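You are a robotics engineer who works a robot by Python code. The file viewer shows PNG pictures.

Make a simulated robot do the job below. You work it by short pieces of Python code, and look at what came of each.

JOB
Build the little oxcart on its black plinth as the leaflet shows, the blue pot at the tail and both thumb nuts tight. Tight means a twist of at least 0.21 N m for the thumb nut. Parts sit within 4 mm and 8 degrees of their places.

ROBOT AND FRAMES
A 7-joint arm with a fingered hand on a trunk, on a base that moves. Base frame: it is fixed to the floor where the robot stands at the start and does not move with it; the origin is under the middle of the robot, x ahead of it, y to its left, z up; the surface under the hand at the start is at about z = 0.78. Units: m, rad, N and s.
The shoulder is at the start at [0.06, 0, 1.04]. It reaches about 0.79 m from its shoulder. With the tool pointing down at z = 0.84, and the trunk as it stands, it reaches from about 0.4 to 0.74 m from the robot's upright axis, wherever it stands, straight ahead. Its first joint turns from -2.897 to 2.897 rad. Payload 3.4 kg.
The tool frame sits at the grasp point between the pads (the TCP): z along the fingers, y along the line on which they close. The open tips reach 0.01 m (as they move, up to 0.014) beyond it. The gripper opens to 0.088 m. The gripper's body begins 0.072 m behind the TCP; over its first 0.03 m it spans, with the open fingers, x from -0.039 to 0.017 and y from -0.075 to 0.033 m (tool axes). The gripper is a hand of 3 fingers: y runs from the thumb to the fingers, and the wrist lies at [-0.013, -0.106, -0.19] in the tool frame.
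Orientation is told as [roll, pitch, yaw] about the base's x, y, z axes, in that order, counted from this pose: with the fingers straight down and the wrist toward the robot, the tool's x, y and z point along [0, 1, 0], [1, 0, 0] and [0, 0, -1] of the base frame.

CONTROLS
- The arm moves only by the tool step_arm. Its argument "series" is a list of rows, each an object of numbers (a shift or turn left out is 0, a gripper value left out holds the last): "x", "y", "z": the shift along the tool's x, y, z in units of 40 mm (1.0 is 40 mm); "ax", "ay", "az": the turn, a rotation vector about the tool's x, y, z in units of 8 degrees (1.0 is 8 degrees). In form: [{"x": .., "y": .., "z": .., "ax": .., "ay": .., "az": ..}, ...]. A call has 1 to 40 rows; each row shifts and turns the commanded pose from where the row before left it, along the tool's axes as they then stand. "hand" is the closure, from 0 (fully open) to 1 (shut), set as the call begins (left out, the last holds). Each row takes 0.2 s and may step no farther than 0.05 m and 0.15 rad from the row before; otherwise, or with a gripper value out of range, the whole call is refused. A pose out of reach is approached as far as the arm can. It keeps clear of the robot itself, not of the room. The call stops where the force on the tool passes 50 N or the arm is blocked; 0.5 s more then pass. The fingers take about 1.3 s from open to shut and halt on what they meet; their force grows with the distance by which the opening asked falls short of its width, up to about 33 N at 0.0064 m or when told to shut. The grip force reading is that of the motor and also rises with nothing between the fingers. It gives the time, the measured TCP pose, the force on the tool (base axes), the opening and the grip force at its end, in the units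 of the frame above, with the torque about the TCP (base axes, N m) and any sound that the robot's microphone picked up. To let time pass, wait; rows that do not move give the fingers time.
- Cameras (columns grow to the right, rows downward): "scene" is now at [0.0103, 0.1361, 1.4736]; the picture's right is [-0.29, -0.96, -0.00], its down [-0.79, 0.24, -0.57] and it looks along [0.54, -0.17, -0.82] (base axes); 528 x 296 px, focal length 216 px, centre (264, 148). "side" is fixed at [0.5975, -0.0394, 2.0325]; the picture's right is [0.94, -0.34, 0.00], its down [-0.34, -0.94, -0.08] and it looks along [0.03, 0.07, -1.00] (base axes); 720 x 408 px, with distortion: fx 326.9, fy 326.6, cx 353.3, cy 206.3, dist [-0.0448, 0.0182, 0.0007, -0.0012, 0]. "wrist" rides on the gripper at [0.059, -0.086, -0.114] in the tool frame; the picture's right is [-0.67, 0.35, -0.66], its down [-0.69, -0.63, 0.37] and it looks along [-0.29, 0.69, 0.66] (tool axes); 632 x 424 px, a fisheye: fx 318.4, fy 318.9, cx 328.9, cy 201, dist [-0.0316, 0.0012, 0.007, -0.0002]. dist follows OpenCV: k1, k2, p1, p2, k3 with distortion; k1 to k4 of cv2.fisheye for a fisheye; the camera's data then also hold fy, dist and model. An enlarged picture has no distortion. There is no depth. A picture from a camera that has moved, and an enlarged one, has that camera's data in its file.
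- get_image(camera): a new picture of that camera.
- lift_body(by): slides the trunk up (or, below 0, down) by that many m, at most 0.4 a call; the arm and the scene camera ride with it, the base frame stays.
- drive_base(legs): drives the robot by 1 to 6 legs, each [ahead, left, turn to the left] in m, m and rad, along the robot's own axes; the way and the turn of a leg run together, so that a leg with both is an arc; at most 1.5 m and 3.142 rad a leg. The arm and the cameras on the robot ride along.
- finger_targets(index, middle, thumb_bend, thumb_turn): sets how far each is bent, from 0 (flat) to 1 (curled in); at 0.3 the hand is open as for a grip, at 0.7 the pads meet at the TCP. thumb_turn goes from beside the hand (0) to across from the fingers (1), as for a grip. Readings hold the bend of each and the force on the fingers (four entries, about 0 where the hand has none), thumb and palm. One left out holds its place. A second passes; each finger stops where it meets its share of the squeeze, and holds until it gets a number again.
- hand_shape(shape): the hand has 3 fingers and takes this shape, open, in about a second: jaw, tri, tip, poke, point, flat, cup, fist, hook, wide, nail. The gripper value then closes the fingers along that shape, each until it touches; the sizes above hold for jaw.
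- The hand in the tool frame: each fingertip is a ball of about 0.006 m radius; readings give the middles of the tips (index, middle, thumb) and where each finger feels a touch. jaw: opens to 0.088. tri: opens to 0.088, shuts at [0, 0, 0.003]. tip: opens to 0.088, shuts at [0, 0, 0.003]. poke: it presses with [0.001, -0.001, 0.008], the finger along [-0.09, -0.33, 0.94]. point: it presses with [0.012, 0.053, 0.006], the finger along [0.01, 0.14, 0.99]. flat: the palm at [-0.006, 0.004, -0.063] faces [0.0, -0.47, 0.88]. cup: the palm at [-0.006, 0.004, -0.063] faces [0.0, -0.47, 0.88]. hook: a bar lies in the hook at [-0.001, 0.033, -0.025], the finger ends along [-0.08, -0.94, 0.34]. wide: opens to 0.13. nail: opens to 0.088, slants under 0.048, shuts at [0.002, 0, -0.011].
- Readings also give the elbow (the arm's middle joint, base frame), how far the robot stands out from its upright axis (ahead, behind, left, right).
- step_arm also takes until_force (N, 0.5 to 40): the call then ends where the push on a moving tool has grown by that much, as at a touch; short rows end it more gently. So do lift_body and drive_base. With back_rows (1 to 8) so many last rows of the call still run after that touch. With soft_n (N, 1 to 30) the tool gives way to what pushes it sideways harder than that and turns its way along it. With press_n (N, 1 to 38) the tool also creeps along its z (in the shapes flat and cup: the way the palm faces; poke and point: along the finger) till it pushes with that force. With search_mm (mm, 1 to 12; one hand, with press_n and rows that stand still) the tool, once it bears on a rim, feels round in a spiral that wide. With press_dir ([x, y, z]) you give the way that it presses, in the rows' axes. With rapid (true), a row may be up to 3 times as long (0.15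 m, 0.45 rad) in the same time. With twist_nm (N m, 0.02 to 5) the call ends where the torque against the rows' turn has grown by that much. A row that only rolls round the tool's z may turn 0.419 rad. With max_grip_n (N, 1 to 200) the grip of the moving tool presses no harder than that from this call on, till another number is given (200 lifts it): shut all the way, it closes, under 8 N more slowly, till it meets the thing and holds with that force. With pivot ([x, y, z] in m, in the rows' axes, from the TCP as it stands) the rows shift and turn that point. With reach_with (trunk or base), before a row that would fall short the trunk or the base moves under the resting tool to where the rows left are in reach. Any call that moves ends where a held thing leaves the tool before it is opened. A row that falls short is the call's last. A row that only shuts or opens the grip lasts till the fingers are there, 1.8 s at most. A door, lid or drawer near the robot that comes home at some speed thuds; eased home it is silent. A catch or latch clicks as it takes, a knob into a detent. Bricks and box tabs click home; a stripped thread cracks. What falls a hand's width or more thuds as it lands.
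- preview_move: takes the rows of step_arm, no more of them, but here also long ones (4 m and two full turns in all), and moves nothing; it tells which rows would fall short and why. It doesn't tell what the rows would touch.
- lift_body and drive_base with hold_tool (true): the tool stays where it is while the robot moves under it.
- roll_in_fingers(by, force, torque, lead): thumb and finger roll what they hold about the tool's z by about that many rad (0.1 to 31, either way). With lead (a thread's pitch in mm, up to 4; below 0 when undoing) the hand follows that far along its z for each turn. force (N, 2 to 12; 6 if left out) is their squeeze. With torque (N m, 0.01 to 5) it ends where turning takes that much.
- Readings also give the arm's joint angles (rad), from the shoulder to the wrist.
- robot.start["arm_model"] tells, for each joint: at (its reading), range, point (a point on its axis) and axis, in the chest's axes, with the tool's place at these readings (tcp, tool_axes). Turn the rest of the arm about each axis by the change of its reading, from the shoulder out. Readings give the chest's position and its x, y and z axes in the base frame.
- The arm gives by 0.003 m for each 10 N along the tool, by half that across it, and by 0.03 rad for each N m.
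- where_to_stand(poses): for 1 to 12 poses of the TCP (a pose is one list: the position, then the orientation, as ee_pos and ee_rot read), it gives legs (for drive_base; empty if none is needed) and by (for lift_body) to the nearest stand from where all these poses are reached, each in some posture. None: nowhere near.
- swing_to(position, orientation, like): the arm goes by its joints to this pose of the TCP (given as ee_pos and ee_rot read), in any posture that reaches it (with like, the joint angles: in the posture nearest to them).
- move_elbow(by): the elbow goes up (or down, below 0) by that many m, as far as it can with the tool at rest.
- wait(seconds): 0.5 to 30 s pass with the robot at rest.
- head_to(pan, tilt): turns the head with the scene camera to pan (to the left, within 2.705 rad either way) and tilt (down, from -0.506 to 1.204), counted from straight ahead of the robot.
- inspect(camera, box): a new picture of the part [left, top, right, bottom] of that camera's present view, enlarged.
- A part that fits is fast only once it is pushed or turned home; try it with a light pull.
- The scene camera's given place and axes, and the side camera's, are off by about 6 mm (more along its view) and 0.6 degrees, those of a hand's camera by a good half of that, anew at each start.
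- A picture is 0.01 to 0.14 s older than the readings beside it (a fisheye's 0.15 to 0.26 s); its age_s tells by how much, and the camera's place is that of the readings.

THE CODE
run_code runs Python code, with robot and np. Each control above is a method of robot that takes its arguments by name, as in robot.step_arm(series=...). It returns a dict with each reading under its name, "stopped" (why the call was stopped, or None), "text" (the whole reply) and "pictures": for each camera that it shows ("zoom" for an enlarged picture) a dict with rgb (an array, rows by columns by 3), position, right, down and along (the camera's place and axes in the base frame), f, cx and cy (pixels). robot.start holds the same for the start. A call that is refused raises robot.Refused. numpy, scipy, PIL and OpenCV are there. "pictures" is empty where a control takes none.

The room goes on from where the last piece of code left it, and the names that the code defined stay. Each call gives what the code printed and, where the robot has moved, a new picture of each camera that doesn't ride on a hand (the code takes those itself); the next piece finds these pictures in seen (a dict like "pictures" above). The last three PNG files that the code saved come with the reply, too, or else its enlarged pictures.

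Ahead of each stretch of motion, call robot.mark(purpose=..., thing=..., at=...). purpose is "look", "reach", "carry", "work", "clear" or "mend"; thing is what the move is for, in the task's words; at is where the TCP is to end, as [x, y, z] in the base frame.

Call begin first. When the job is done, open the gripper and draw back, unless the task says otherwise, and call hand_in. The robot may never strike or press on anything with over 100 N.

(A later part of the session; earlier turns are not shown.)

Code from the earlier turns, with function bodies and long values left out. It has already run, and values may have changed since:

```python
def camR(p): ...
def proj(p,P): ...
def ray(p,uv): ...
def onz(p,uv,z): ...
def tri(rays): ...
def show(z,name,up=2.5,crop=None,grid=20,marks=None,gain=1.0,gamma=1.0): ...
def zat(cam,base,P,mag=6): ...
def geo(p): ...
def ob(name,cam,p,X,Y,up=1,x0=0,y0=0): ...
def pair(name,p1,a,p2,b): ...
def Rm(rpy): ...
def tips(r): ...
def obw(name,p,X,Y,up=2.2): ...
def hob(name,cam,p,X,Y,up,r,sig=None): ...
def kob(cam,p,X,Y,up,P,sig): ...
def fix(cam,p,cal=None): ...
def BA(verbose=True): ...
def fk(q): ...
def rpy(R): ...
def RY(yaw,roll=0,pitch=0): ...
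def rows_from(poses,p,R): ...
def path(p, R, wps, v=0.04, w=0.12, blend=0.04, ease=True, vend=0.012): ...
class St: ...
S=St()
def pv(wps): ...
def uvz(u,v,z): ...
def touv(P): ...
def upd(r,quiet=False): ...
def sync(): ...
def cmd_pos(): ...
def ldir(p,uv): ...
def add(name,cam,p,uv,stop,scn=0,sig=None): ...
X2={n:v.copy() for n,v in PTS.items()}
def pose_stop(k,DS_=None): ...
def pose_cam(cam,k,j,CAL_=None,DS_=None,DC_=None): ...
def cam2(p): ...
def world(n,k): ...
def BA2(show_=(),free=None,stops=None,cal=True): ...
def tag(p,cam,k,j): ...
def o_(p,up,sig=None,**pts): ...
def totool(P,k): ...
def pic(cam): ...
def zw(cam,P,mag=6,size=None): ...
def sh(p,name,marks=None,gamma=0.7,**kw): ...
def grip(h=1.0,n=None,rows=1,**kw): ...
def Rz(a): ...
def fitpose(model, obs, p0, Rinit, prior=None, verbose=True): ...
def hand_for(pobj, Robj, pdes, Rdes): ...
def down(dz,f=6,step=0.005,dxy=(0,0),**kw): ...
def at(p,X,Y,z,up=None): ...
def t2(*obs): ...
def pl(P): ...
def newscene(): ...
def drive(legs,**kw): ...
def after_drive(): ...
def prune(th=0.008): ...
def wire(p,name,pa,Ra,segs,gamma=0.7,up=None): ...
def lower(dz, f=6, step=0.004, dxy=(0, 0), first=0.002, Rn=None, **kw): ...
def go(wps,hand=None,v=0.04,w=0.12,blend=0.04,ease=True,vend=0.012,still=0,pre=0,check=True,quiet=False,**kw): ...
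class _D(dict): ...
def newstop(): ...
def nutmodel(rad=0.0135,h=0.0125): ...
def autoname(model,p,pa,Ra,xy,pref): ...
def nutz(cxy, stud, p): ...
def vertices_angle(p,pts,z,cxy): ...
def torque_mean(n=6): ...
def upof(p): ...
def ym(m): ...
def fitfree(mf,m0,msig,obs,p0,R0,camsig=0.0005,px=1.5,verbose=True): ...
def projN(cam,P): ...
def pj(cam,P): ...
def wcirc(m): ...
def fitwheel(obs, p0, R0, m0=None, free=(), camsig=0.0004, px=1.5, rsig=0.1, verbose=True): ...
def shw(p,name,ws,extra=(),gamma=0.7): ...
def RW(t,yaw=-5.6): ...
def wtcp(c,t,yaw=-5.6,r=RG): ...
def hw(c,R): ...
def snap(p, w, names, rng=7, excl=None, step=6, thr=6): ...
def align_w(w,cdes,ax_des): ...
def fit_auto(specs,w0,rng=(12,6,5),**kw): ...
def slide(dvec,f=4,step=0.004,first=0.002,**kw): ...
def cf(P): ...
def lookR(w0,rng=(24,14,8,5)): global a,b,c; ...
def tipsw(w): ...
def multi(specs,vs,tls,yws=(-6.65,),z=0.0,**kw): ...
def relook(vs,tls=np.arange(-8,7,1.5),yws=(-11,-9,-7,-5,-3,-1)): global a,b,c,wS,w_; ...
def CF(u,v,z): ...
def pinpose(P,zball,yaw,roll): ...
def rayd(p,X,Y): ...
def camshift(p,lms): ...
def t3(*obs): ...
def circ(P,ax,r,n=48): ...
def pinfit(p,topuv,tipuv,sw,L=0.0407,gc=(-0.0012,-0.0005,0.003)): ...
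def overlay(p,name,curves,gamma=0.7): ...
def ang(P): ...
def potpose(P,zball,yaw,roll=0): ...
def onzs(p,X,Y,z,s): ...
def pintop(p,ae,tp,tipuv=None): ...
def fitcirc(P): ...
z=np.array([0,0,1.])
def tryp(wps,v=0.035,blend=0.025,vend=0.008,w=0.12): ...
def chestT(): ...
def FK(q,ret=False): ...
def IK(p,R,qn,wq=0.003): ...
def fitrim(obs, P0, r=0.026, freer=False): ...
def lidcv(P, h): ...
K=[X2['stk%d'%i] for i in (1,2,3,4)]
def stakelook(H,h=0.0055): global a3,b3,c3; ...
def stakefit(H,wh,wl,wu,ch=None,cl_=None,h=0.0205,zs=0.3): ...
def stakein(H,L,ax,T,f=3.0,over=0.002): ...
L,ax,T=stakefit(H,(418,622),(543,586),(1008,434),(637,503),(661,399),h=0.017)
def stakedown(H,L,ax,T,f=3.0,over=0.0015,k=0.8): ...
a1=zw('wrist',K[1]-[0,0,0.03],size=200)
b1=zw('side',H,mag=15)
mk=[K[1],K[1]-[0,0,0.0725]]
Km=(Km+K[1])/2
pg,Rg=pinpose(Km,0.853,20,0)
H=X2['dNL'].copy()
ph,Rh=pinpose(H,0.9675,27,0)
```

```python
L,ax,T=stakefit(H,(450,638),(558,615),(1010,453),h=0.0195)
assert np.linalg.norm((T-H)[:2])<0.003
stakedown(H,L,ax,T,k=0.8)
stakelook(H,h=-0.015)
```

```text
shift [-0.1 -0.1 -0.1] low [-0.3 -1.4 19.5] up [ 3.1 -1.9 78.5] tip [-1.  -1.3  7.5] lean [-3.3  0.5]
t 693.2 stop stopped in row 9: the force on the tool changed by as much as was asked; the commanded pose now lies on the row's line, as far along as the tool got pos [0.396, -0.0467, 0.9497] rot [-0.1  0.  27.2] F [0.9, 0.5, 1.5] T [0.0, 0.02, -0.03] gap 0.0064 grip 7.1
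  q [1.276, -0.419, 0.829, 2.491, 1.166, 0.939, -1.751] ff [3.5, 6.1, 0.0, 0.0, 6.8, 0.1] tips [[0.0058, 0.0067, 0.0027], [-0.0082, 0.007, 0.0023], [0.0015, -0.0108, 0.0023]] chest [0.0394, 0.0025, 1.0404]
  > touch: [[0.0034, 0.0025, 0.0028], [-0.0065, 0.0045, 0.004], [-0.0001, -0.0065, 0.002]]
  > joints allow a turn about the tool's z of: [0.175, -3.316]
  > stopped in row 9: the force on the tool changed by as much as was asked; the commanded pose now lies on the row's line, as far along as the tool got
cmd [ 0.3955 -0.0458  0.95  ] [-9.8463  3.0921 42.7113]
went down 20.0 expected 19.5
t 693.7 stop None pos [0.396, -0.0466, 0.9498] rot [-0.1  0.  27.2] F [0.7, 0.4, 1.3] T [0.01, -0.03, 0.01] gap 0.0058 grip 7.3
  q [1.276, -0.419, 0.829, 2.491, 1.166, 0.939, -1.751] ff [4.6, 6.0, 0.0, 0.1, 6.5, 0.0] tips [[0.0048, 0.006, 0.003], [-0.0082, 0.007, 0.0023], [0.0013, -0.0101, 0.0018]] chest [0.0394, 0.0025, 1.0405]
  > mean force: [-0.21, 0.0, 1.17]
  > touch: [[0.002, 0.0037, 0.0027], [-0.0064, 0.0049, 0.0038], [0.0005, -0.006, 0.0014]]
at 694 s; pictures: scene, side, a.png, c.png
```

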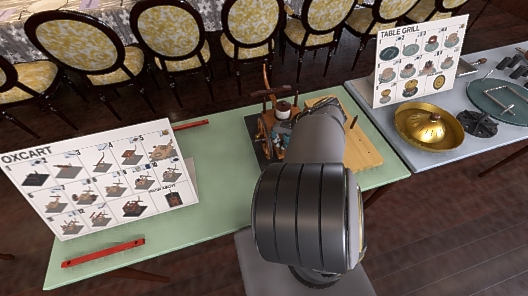

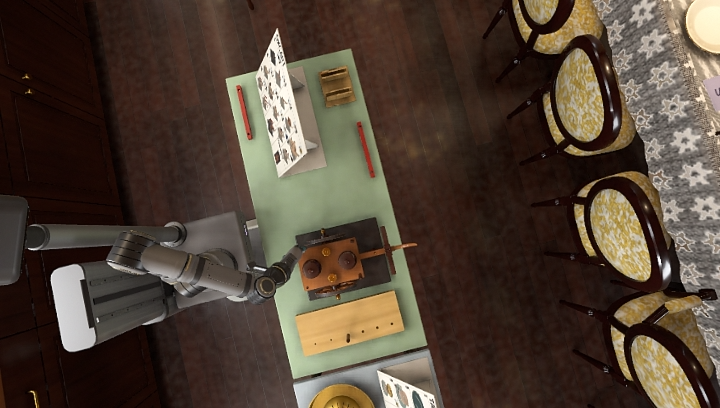

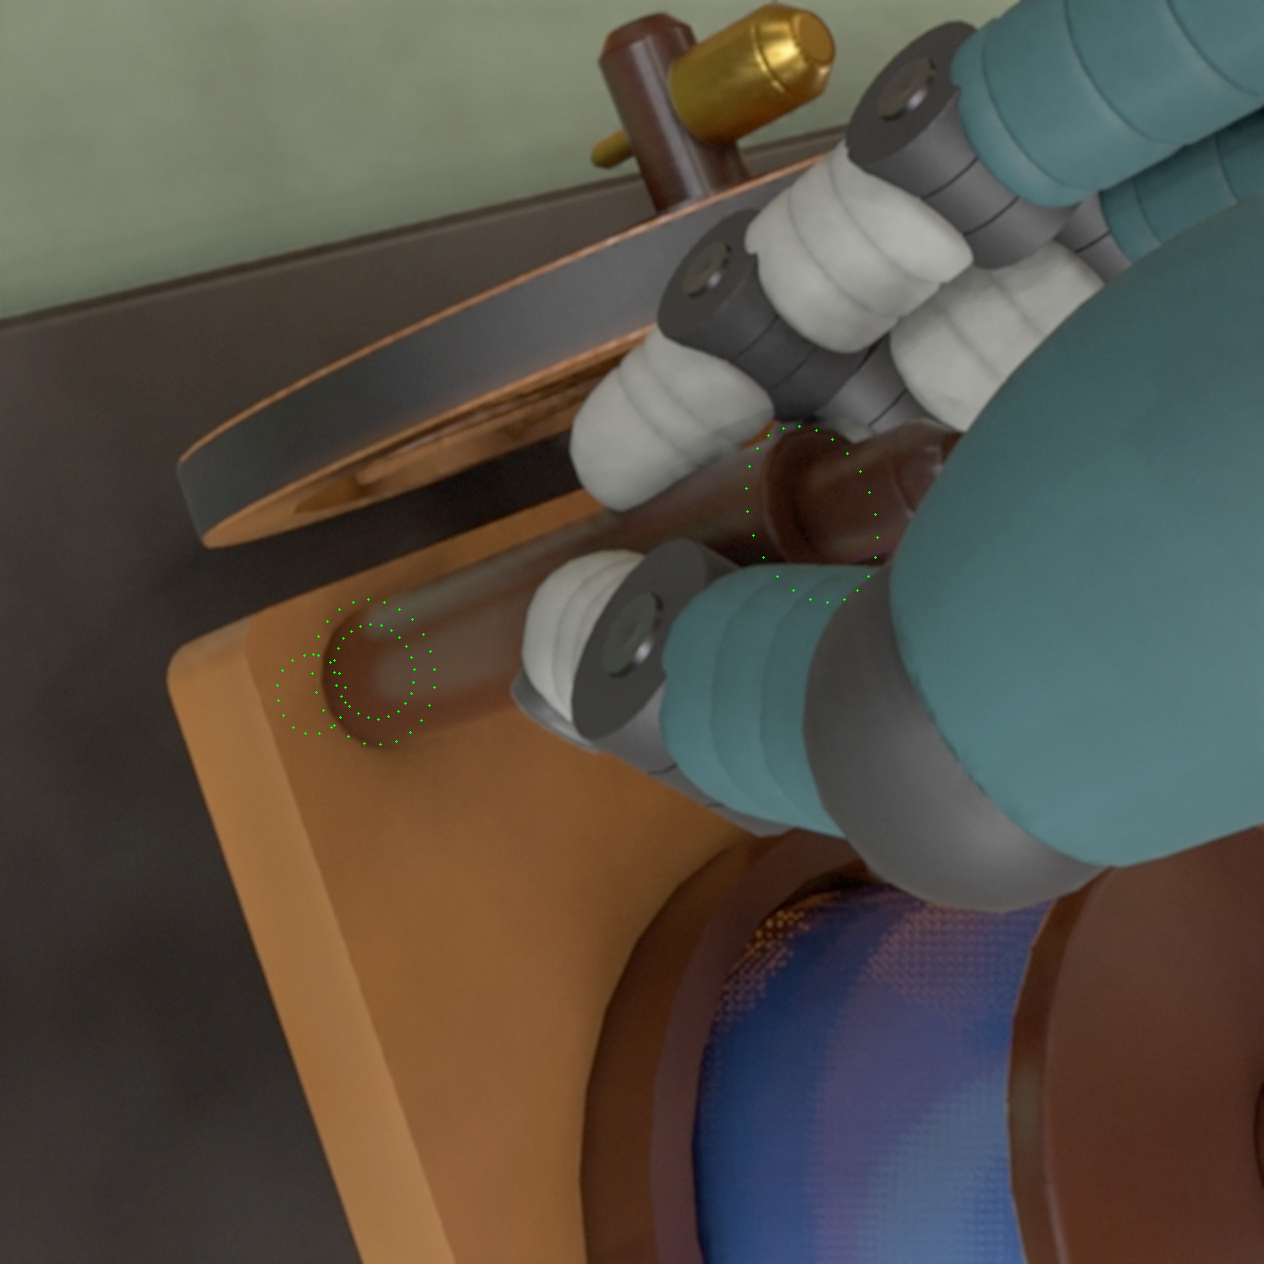

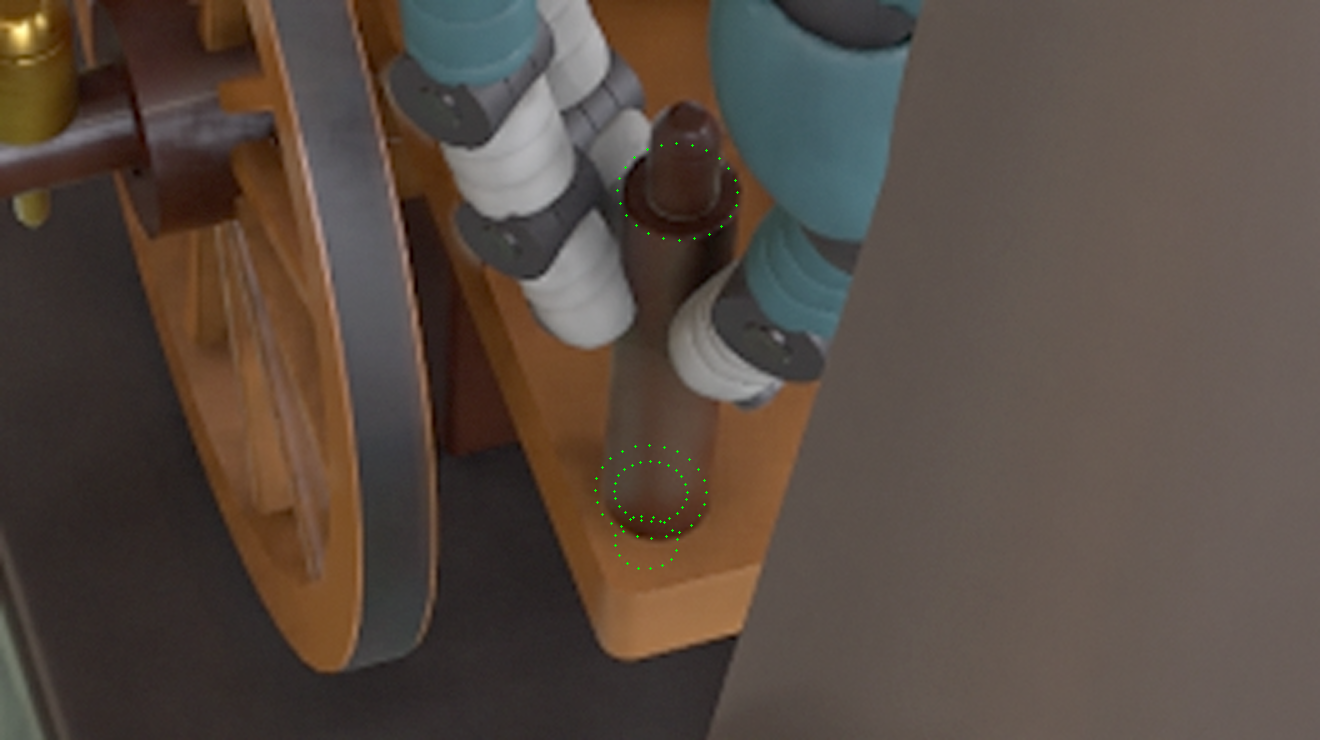

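```python
robot.mark(purpose='clear',thing='stake',at=list(S.p+[0,0,0.05]))
grip(0.68,rows=1)
ph,Rh=pinpose(K[0],0.897,8,0)
robot.mark(purpose='reach',thing='stake',at=list(ph-[0,0,0.04]))
go([(S.p+[0,0,0.062],None),(np.array([0.44,-0.35,1.0]),RY(11)),(ph+[0,0,0.025],Rh),(ph,Rh)],v=0.04,blend=0.015,vend=0.01)
upd(robot.wait(seconds=0.5)); newstop()
a1=zw('wrist',K[0]-[0,0,0.03],size=200); b1=zw('side',H,mag=15)
mk=[K[0],K[0]-[0,0,0.0725]]
sh(a1,'a.png',marks=mk); sh(b1,'b.png',marks=[H,H+[0,0,0.0725]])
```

```text
t 695.1 stop None pos [0.3959, -0.0466, 0.9494] rot [-0.1  0.  27.2] F [0.6, 0.0, 0.7] T [0.02, 0.02, 0.02] gap 0.0273 grip 0.0
  q [1.278, -0.419, 0.829, 2.491, 1.166, 0.939, -1.751] ff [0.1, 0.0, 0.0, 0.0, 0.0, 0.0] tips [[0.0054, 0.0199, 0.0037], [-0.0089, 0.02, 0.0026], [-0.0003, -0.0209, 0.0022]] chest [0.0394, 0.0025, 1.0405]
  > mean force: [0.03, -0.09, 0.57]
  > joints allow a turn about the tool's z of: [0.175, -3.316]
t 698.7 stop None pos [0.4476, -0.3926, 0.8998] rot [-0.1  0.   8.1] F [0.5, -0.4, -0.1] T [0.01, 0.02, -0.01] gap 0.0274 grip 0.1
  q [1.321, 0.789, 0.571, 1.382, 0.276, 0.81, -1.354] ff [0.0, 0.0, 0.0, 0.0, 0.0, 0.1] tips [[0.0054, 0.0199, 0.0037], [-0.0089, 0.02, 0.0026], [-0.0003, -0.0209, 0.0022]] chest [0.0387, 0.0004, 1.0403]
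  > joints allow a turn about the tool's z of: [2.967, -0.873]
t 699.2 stop None pos [0.4491, -0.3924, 0.8993] rot [-0.1  0.   8.1] F [-0.4, 0.4, 0.2] T [0.01, 0.01, 0.06] gap 0.0274 grip 0.1
  q [1.323, 0.787, 0.571, 1.386, 0.276, 0.808, -1.354] ff [0.0, 0.1, 0.0, 0.0, 0.1, 0.0] tips [[0.0054, 0.0199, 0.0037], [-0.0089, 0.02, 0.0026], [-0.0003, -0.0209, 0.0022]] chest [0.0387, 0.0004, 1.0403]
  > mean force: [-0.06, 0.46, 0.09]
at 699 s; pictures: scene, side, a.png, b.png
```

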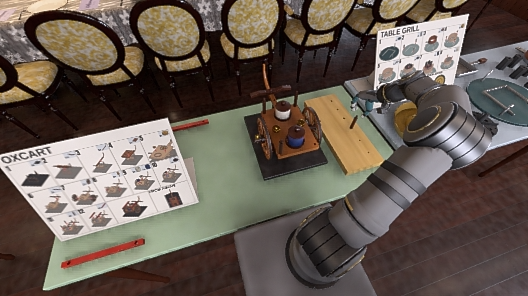

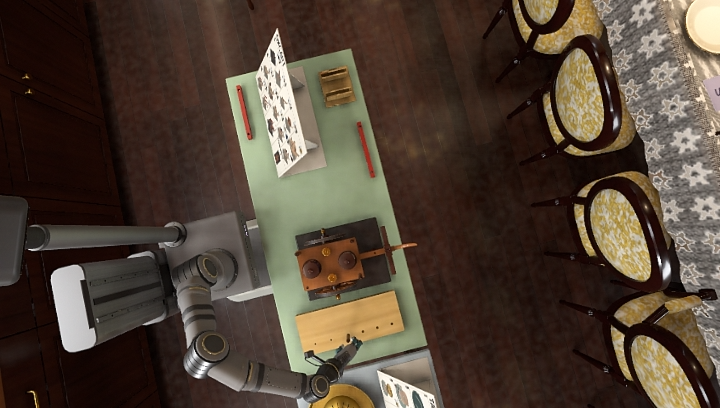

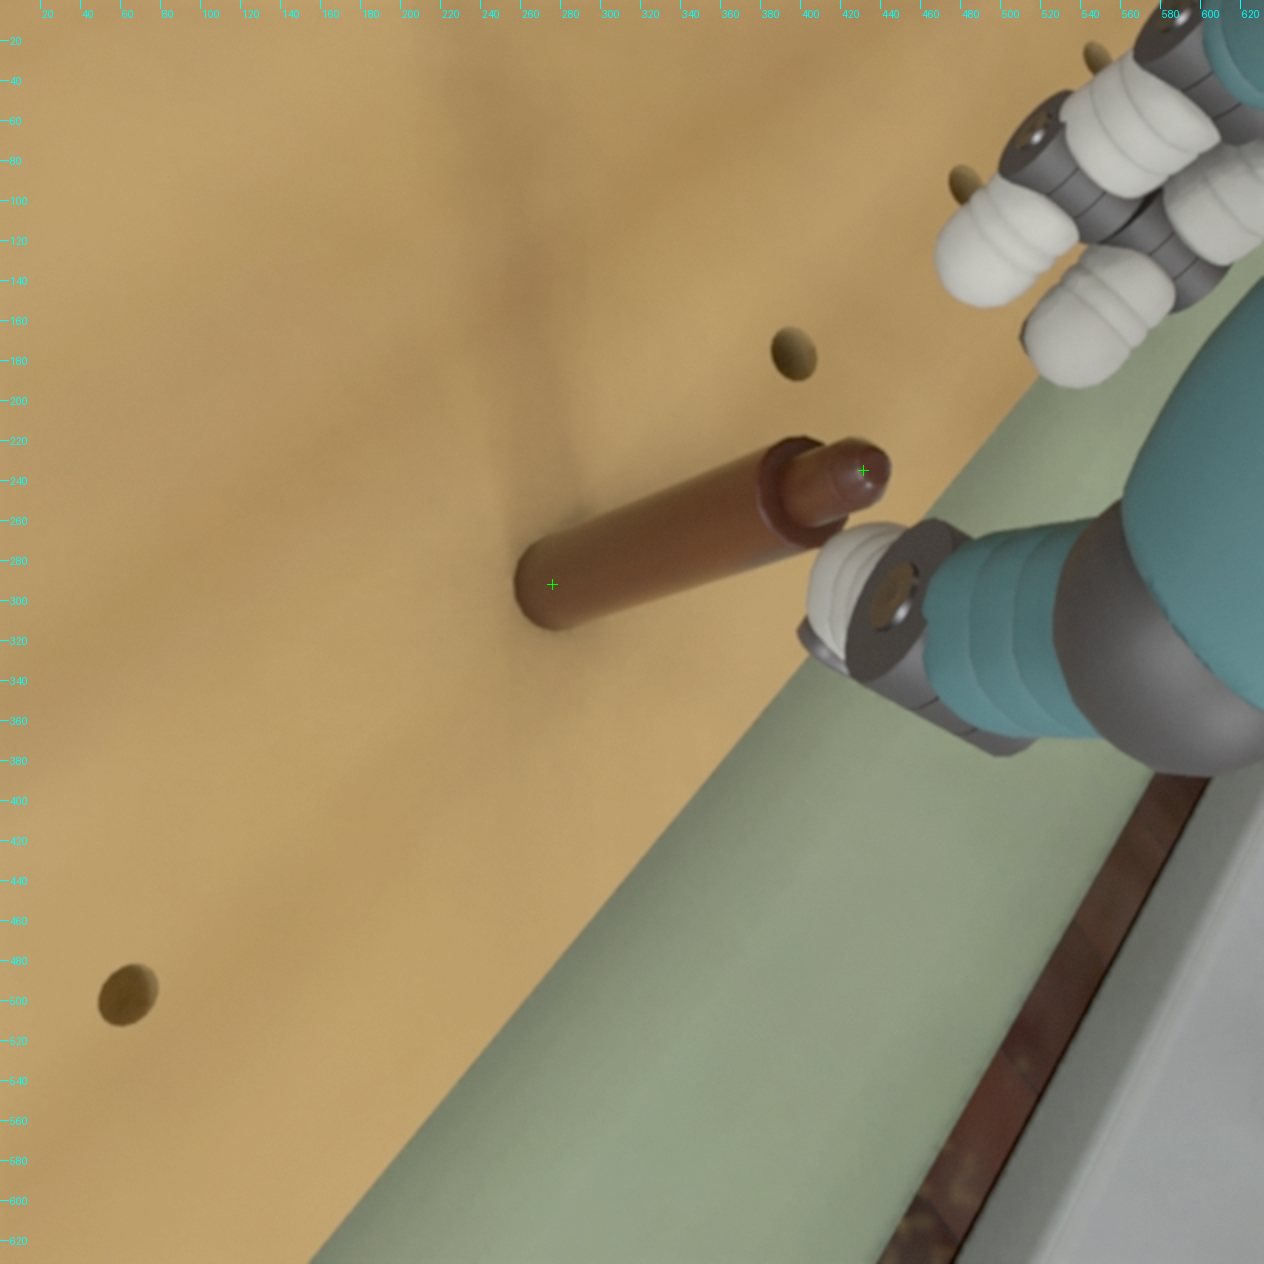

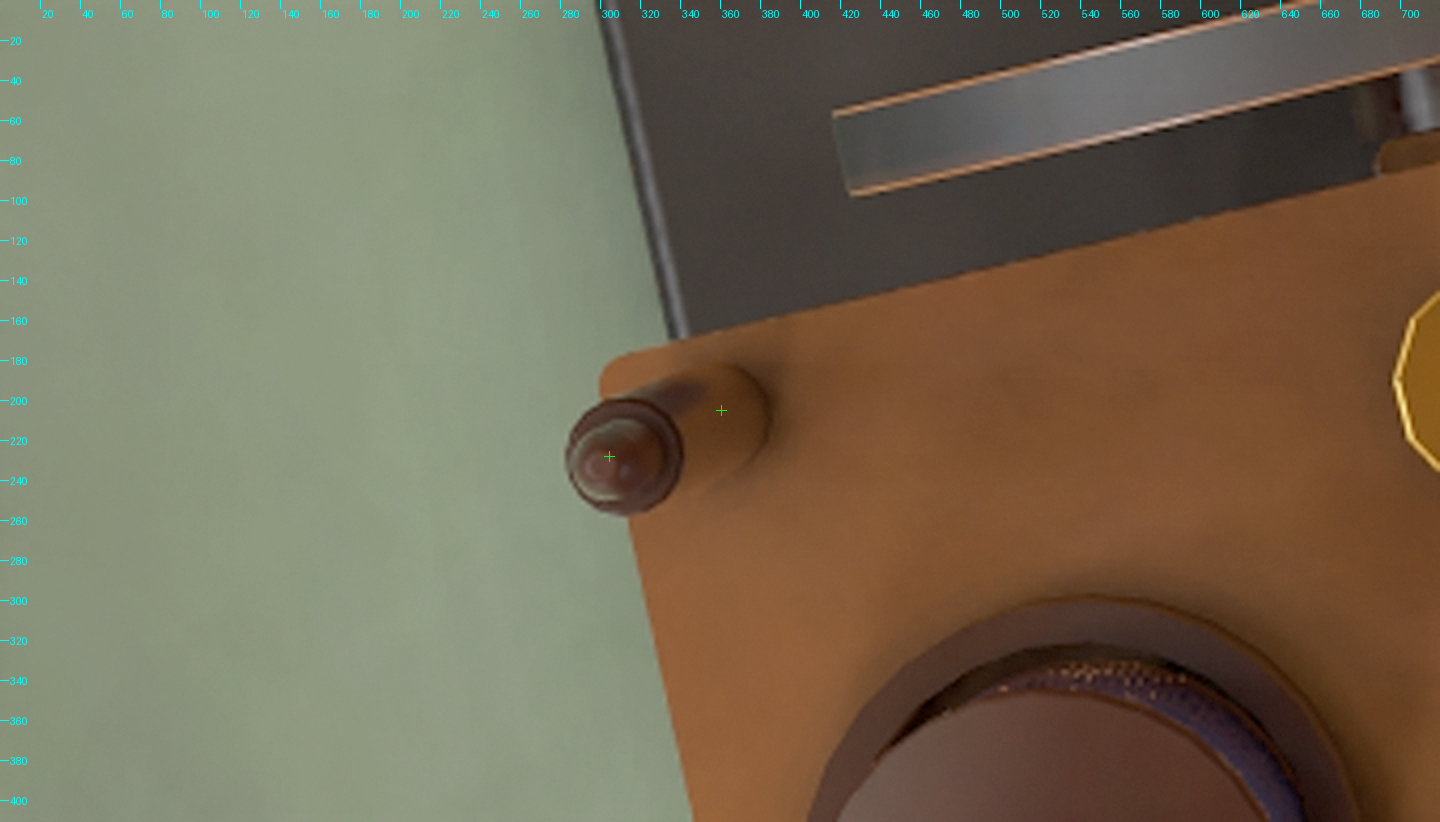

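```python
pg,Rg=pinpose(K[0],0.853,8,0)
go([(pg,Rg)],v=0.018,vend=0.007)
grip(1.0,n=7,rows=4)
assert S.r['finger forces'][4]>3
H=X2['dNR'].copy(); H[2]=0.9035
robot.mark(purpose='carry',thing='stake',at=list(H+[0,0,0.048]))
ph,Rh=pinpose(H,0.9675,2,0)
go([(S.p+[0,0,0.025],None)],v=0.008,vend=0.008)
go([(S.p+[-0.004,0.008,0.06],None),(np.array([0.385,-0.25,1.0]),RY(4)),(ph+[-0.002,-0.004,0.028],Rh),(ph,Rh)],v=0.035,blend=0.02,vend=0.007)
stakelook(H,h=0.004)
```

```text
t 701.0 stop None pos [0.4488, -0.3919, 0.8565] rot [-0.1  0.1  8.1] F [-0.3, 0.2, -0.4] T [0.0, 0.0, -0.02] gap 0.0274 grip 0.0
  q [1.319, 0.871, 0.564, 1.401, 0.272, 0.728, -1.407] ff [0.0, 0.0, 0.0, 0.0, 0.0, 0.0] tips [[0.0054, 0.0199, 0.0037], [-0.0089, 0.02, 0.0026], [-0.0003, -0.0209, 0.0022]] chest [0.0387, 0.0004, 1.0403]
  > joints allow a turn about the tool's z of: [2.967, -0.873]
t 702.7 stop None pos [0.4488, -0.3916, 0.856] rot [-0.1  0.   8.1] F [0.1, -0.2, 0.4] T [0.0, -0.04, -0.03] gap 0.0054 grip 4.9
  q [1.321, 0.869, 0.565, 1.405, 0.272, 0.726, -1.407] ff [2.3, 3.1, 0.1, 0.0, 3.8, 0.0] tips [[0.0049, 0.0043, 0.0028], [-0.0093, 0.0086, 0.0041], [0.0004, -0.0101, 0.0018]] chest [0.0388, 0.0003, 1.0403]
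  > mean force: [0.09, -0.05, 0.02]
  > touch: [[0.0019, 0.0018, 0.0031], [-0.0069, 0.0051, 0.0037], [-0.0021, -0.005, 0.0019]]
  > joints allow a turn about the tool's z of: [2.967, -0.873]
t 704.1 stop None pos [0.4488, -0.3925, 0.8834] rot [-0.1  0.1  8.1] F [0.6, 0.3, 0.2] T [0.0, -0.03, 0.0] gap 0.0029 grip 5.6
  q [1.321, 0.82, 0.567, 1.395, 0.276, 0.775, -1.375] ff [2.3, 3.6, 0.0, 0.1, 4.0, 0.0] tips [[0.0052, 0.0039, 0.0037], [-0.0107, 0.0085, 0.0031], [0.0002, -0.0111, 0.0024]] chest [0.0388, 0.0004, 1.0403]
  > touch: [[0.0009, 0.0022, 0.0039], [-0.0073, 0.0053, 0.0032], [-0.0019, -0.0055, 0.004]]
  > joints allow a turn about the tool's z of: [2.967, -0.873]
t 707.8 stop None pos [0.3817, -0.1649, 0.9713] rot [-0.1  0.1  1.9] F [-0.2, 0.1, -0.1] T [0.03, -0.03, 0.03] gap 0.0021 grip 7.0
  q [1.529, -0.337, 0.757, 2.384, 1.047, 0.846, -1.552] ff [0.0, 5.9, 0.0, 0.0, 6.7, 0.1] tips [[0.0057, -0.0004, 0.0019], [-0.0094, 0.0085, 0.0043], [0.0002, -0.0102, 0.0037]] chest [0.0396, 0.002, 1.0403]
  > touch: [-, [-0.0081, 0.0052, 0.0051], [-0.0007, -0.0058, 0.0026]]
  > joints allow a turn about the tool's z of: [4.189, -3.142]
t 708.3 stop None pos [0.3817, -0.1647, 0.9712] rot [-0.1  0.1  1.9] F [0.8, 0.1, 0.6] T [-0.01, 0.02, -0.02] gap 0.0018 grip 6.7
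  q [1.529, -0.337, 0.757, 2.384, 1.047, 0.846, -1.552] ff [2.5, 6.4, 0.0, 0.0, 6.7, 0.0] tips [[0.0057, -0.0004, 0.0019], [-0.0094, 0.0085, 0.0043], [0.0003, -0.0097, 0.0026]] chest [0.0396, 0.002, 1.0403]
  > mean force: [0.24, 0.19, 0.44]
  > touch: [[0.0019, -0.0009, 0.0047], [-0.0079, 0.0052, 0.0034], [-0.0024, -0.0064, 0.0035]]
at 708 s; pictures: scene, side, a.png, c.png
```

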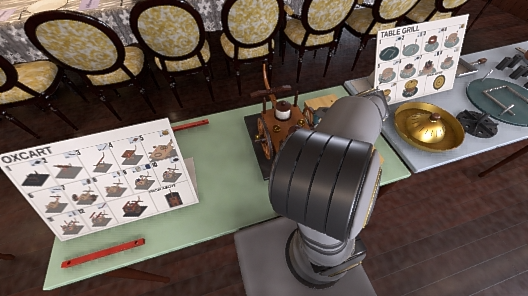

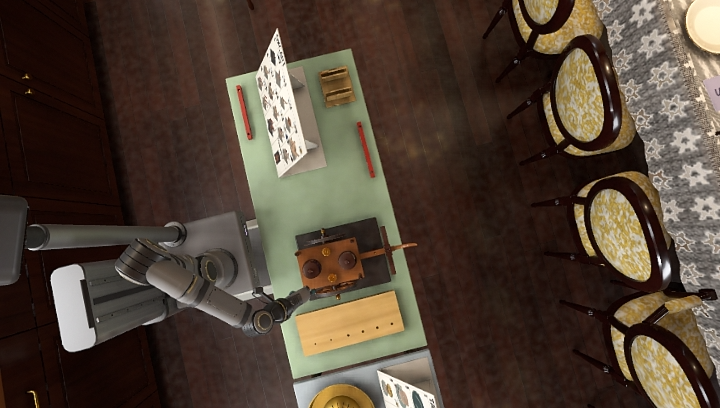

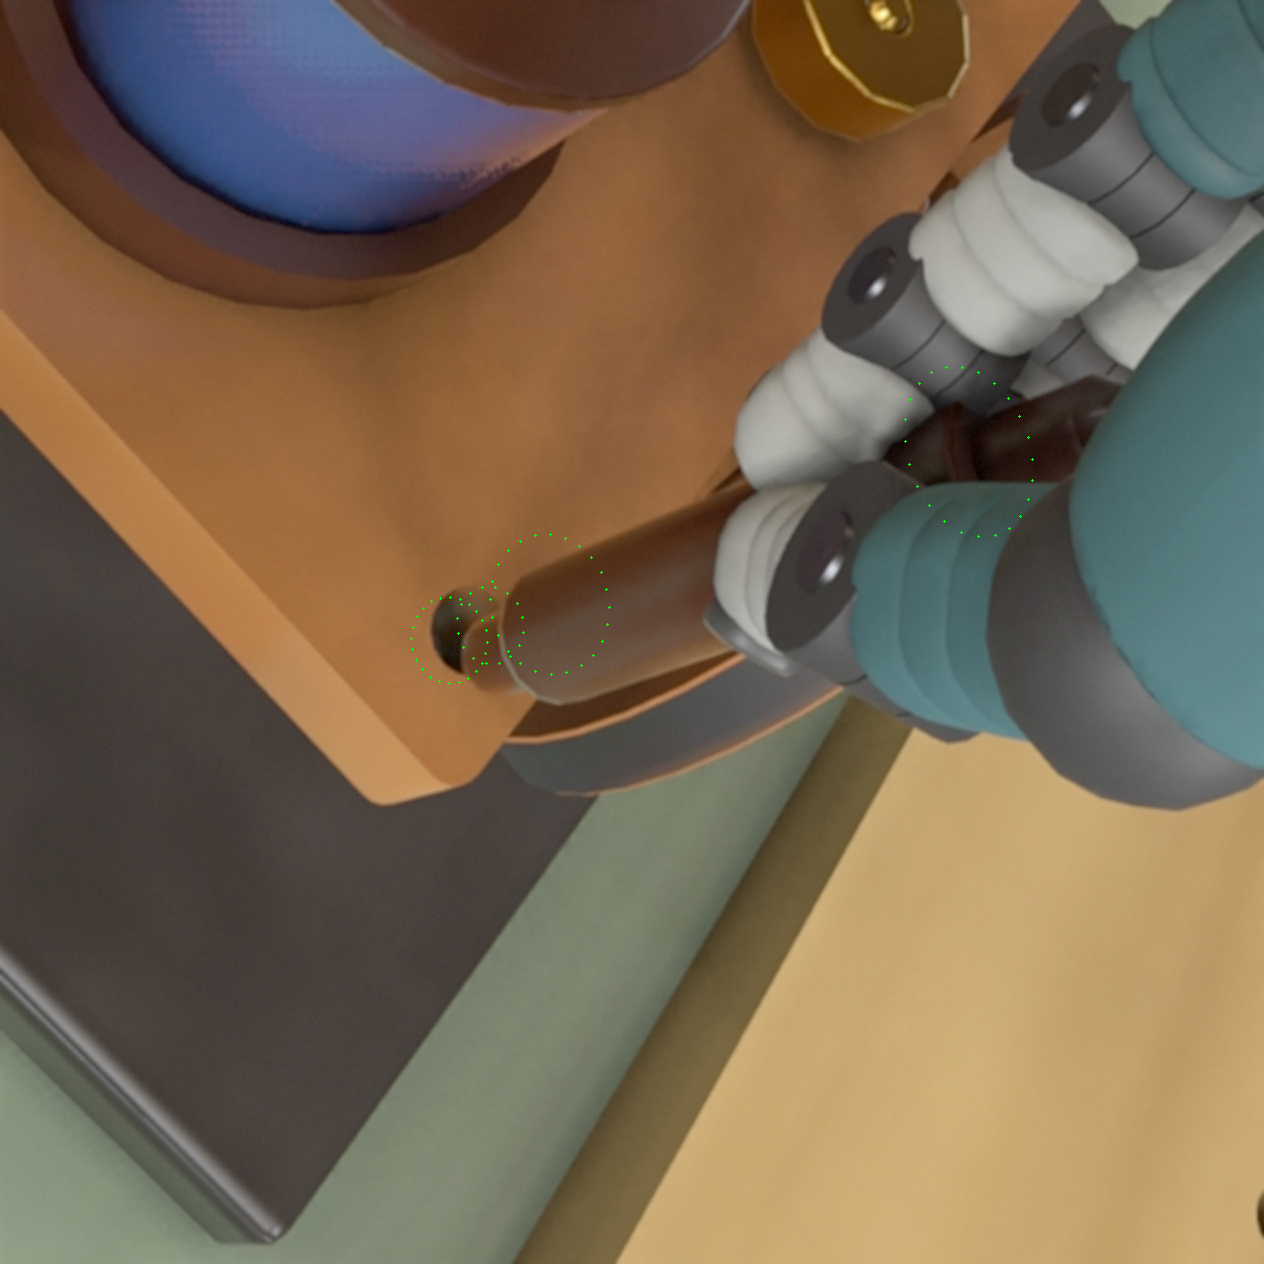

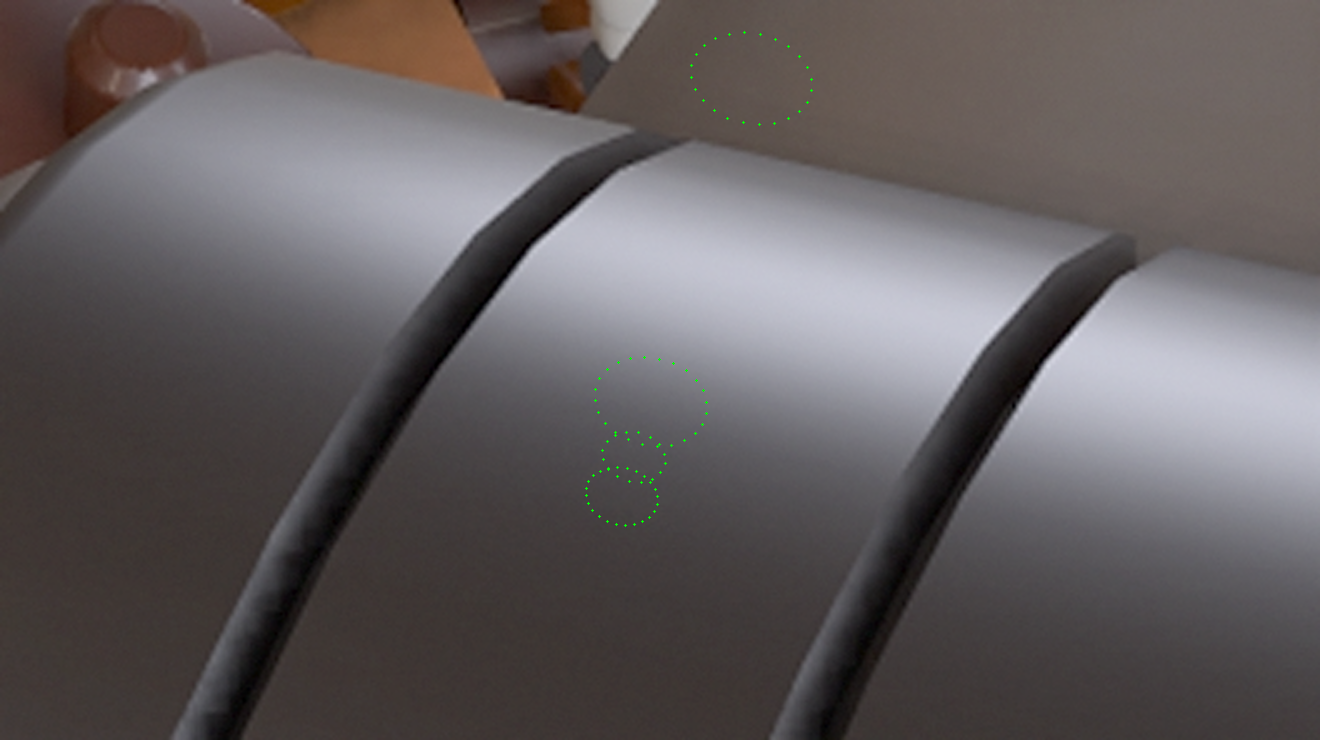

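```python
L,ax,T=stakefit(H,(470,631),(561,636),(1008,479),h=0.020)
b3=zw('side',H+[0,0,0.02],mag=15)
overlay(b3,'b.png',[circ(H,z,0.00425,24),circ(L,z,0.0065,24),circ(L-ax*0.059,z,0.0065,24),circ(T,z,0.0037,16)])
print(S.p, S.p+S.R@np.array([-0.0045,-0.0005,0.003])-H)
```

```text
shift [-1.5  0.9 -1.1] low [-4.4 -1.  20. ] up [-2.6 -1.9 79. ] tip [-4.8 -0.8  8. ] lean [-1.7  0.9]
[ 0.3827 -0.1657  0.97  ] [ 0.0001 -0.0025  0.0635]
at 708 s; pictures: b.png
```

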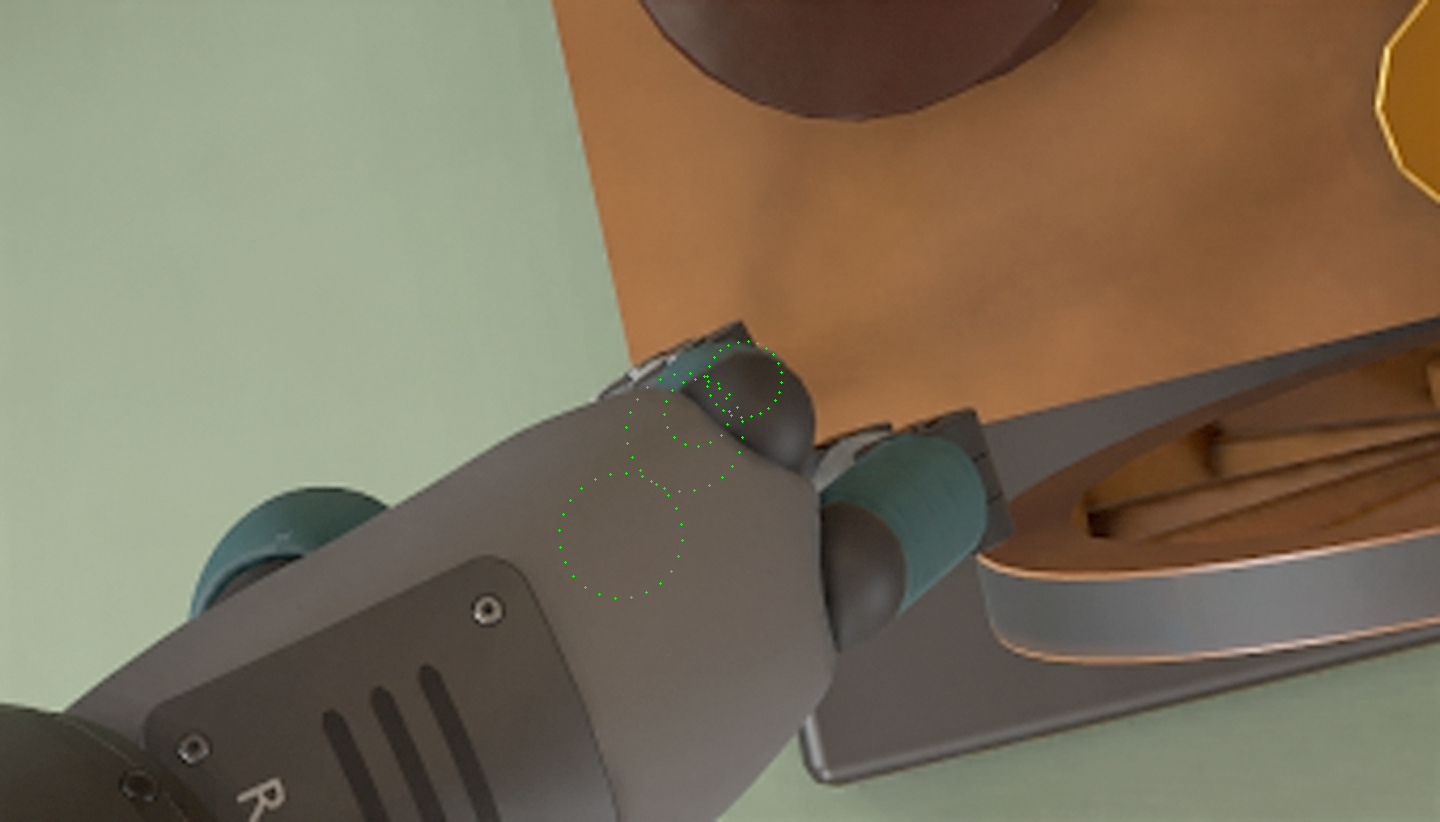

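```python
go([(S.p+[0.0042,0.0008,-0.0025],None)],v=0.003,vend=0.002)
stakelook(H,h=0.002)
```

```text
t 709.0 stop None pos [0.3864, -0.1652, 0.9678] rot [0.  0.2 2.1] F [-0.2, -0.5, -0.2] T [0.0, 0.03, 0.01] gap 0.0025 grip 6.9
  q [1.525, -0.316, 0.777, 2.377, 1.045, 0.822, -1.541] ff [2.9, 6.4, 0.1, 0.1, 6.6, 0.1] tips [[0.0039, -0.001, 0.0015], [-0.0094, 0.0085, 0.0043], [-0.001, -0.0103, 0.0026]] chest [0.0397, 0.002, 1.0403]
  > touch: [[0.0013, -0.0013, 0.0067], [-0.0082, 0.0056, 0.0045], [-0.0019, -0.0056, 0.0032]]
  > joints allow a turn about the tool's z of: [4.189, -3.142]
t 709.5 stop None pos [0.3863, -0.1653, 0.968] rot [-0.1  0.2  1.8] F [0.6, -0.3, 1.0] T [0.01, -0.03, 0.01] gap 0.0025 grip 6.8
  q [1.525, -0.318, 0.775, 2.377, 1.045, 0.822, -1.541] ff [2.9, 6.5, 0.1, 0.1, 6.6, 0.0] tips [[0.0039, -0.001, 0.0015], [-0.0094, 0.0085, 0.0043], [-0.001, -0.0103, 0.0026]] chest [0.0396, 0.002, 1.0403]
  > mean force: [0.16, 0.11, 0.25]
  > touch: [[0.0012, -0.0007, 0.0061], [-0.0086, 0.005, 0.0039], [-0.0022, -0.0063, 0.0029]]
at 710 s; pictures: scene, side, a.png, c.png
```

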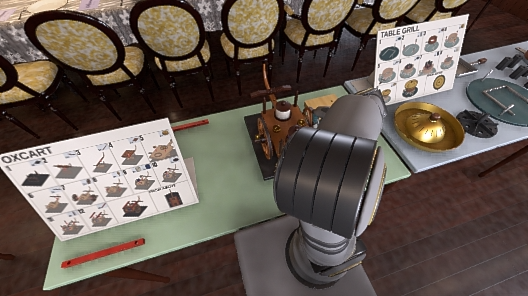

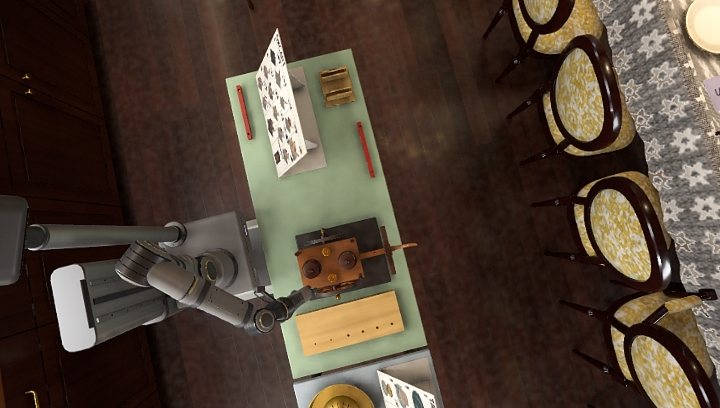

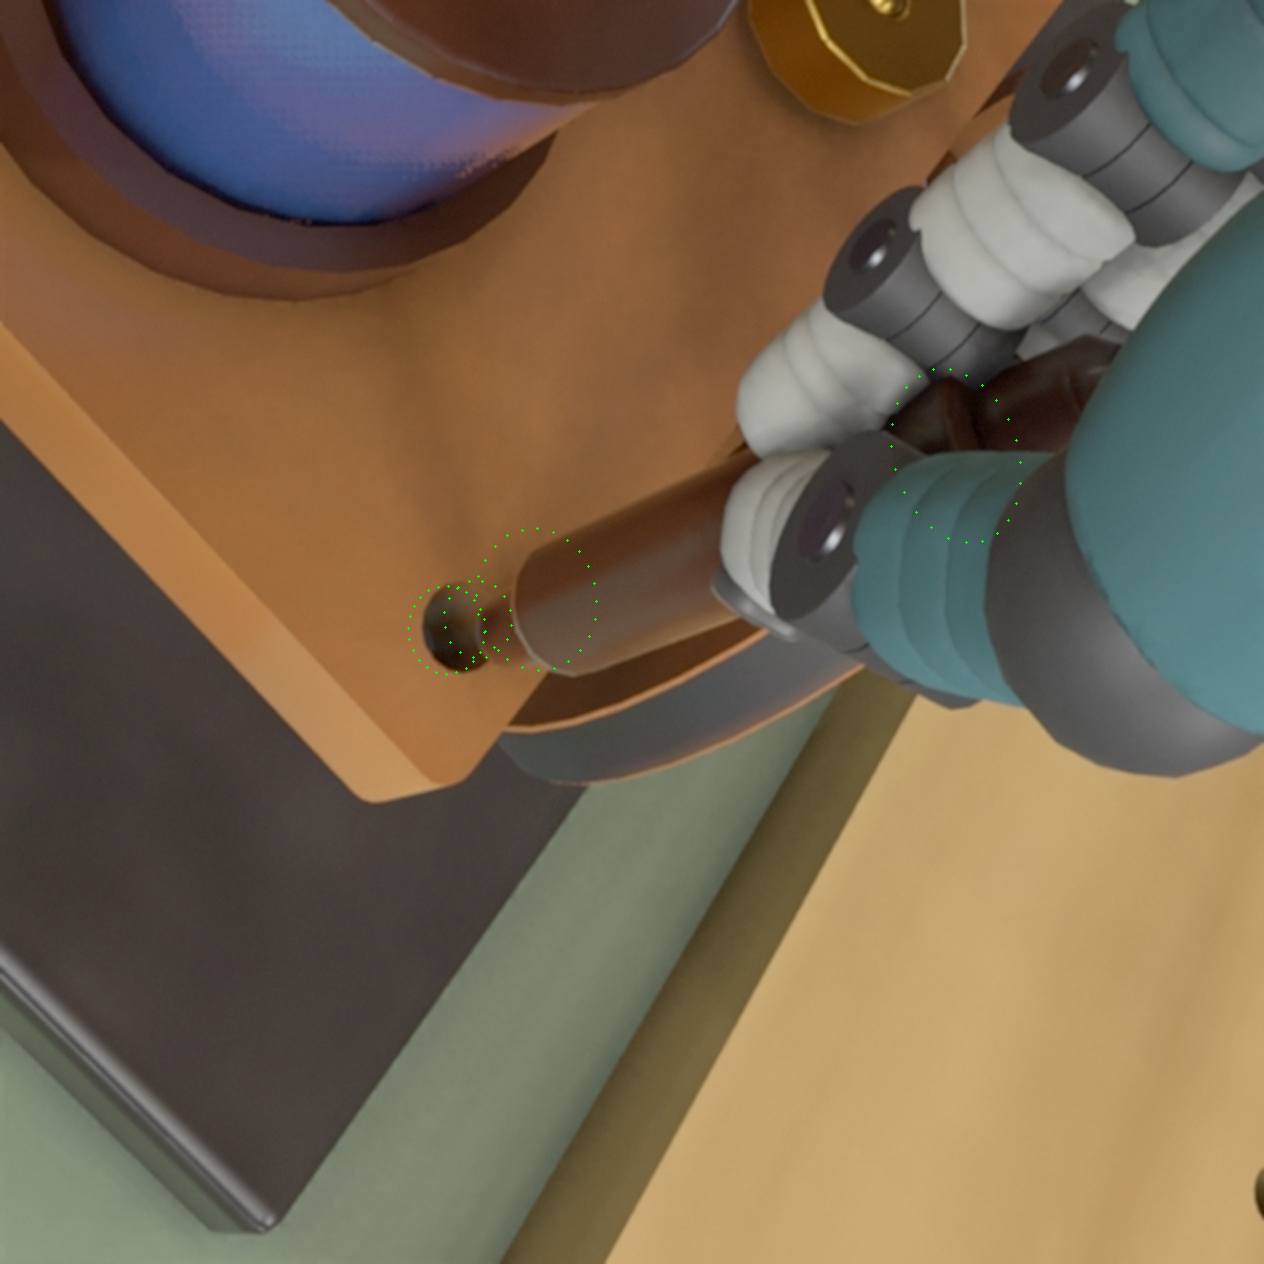

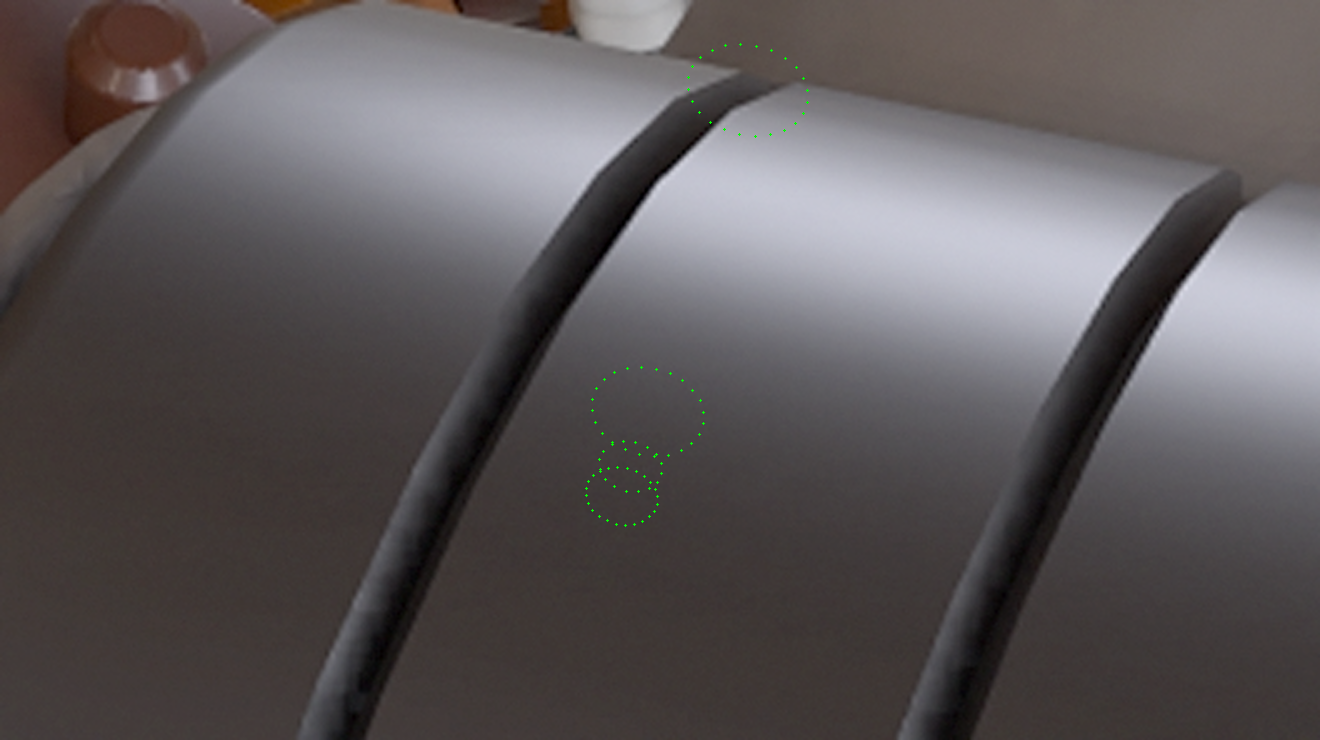

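```python
L,ax,T=stakefit(H,(461,627),(573,607),(1007,448),h=0.0168)
assert np.linalg.norm((T-H)[:2])<0.0035
stakedown(H,L,ax,T,k=0.8)
stakelook(H,h=-0.015)
```

```text
shift [-0.8  0.8 -0.7] low [ 0.7 -2.5 16.8] up [ 2.7 -2.6 75.8] tip [ 0.3 -2.5  4.8] lean [-1.9  0.1]
t 711.9 stop stopped in row 8: the force on the tool changed by as much as was asked; the commanded pose now lies on the row's line, as far along as the tool got pos [0.385, -0.1617, 0.9529] rot [-0.1  0.2  1.8] F [-1.3, -0.3, 1.2] T [0.0, -0.02, -0.01] gap 0.0027 grip 6.4
  q [1.508, -0.281, 0.777, 2.414, 1.073, 0.763, -1.59] ff [2.3, 6.8, 0.0, 0.0, 7.2, 0.1] tips [[0.0039, -0.001, 0.0015], [-0.009, 0.0072, 0.0032], [-0.001, -0.0103, 0.0026]] chest [0.0395, 0.002, 1.0403]
  > touch: [[0.0016, -0.0008, 0.0053], [-0.0076, 0.0052, 0.0034], [-0.0014, -0.0056, 0.0025]]
  > joints allow a turn about the tool's z of: [4.189, -3.316]
  > stopped in row 8: the force on the tool changed by as much as was asked; the commanded pose now lies on the row's line, as far along as the tool got
cmd [ 0.3858 -0.1625  0.9523] [-9.8636  3.0828 17.7226]
went down 15.2 expected 16.8
t 712.4 stop None pos [0.385, -0.1618, 0.953] rot [-0.1  0.2  1.8] F [-0.3, -0.4, 1.7] T [-0.02, 0.0, -0.03] gap 0.0027 grip 6.7
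  q [1.508, -0.279, 0.777, 2.414, 1.073, 0.763, -1.59] ff [2.5, 6.8, 0.0, 0.0, 7.2, 0.0] tips [[0.0039, -0.001, 0.0015], [-0.009, 0.0072, 0.0032], [-0.001, -0.0103, 0.0026]] chest [0.0396, 0.002, 1.0403]
  > mean force: [0.13, -0.17, 0.68]
  > touch: [[0.0005, -0.0016, 0.0051], [-0.0081, 0.0052, 0.0033], [-0.0022, -0.0051, 0.0016]]
at 712 s; pictures: scene, side, a.png, c.png
```

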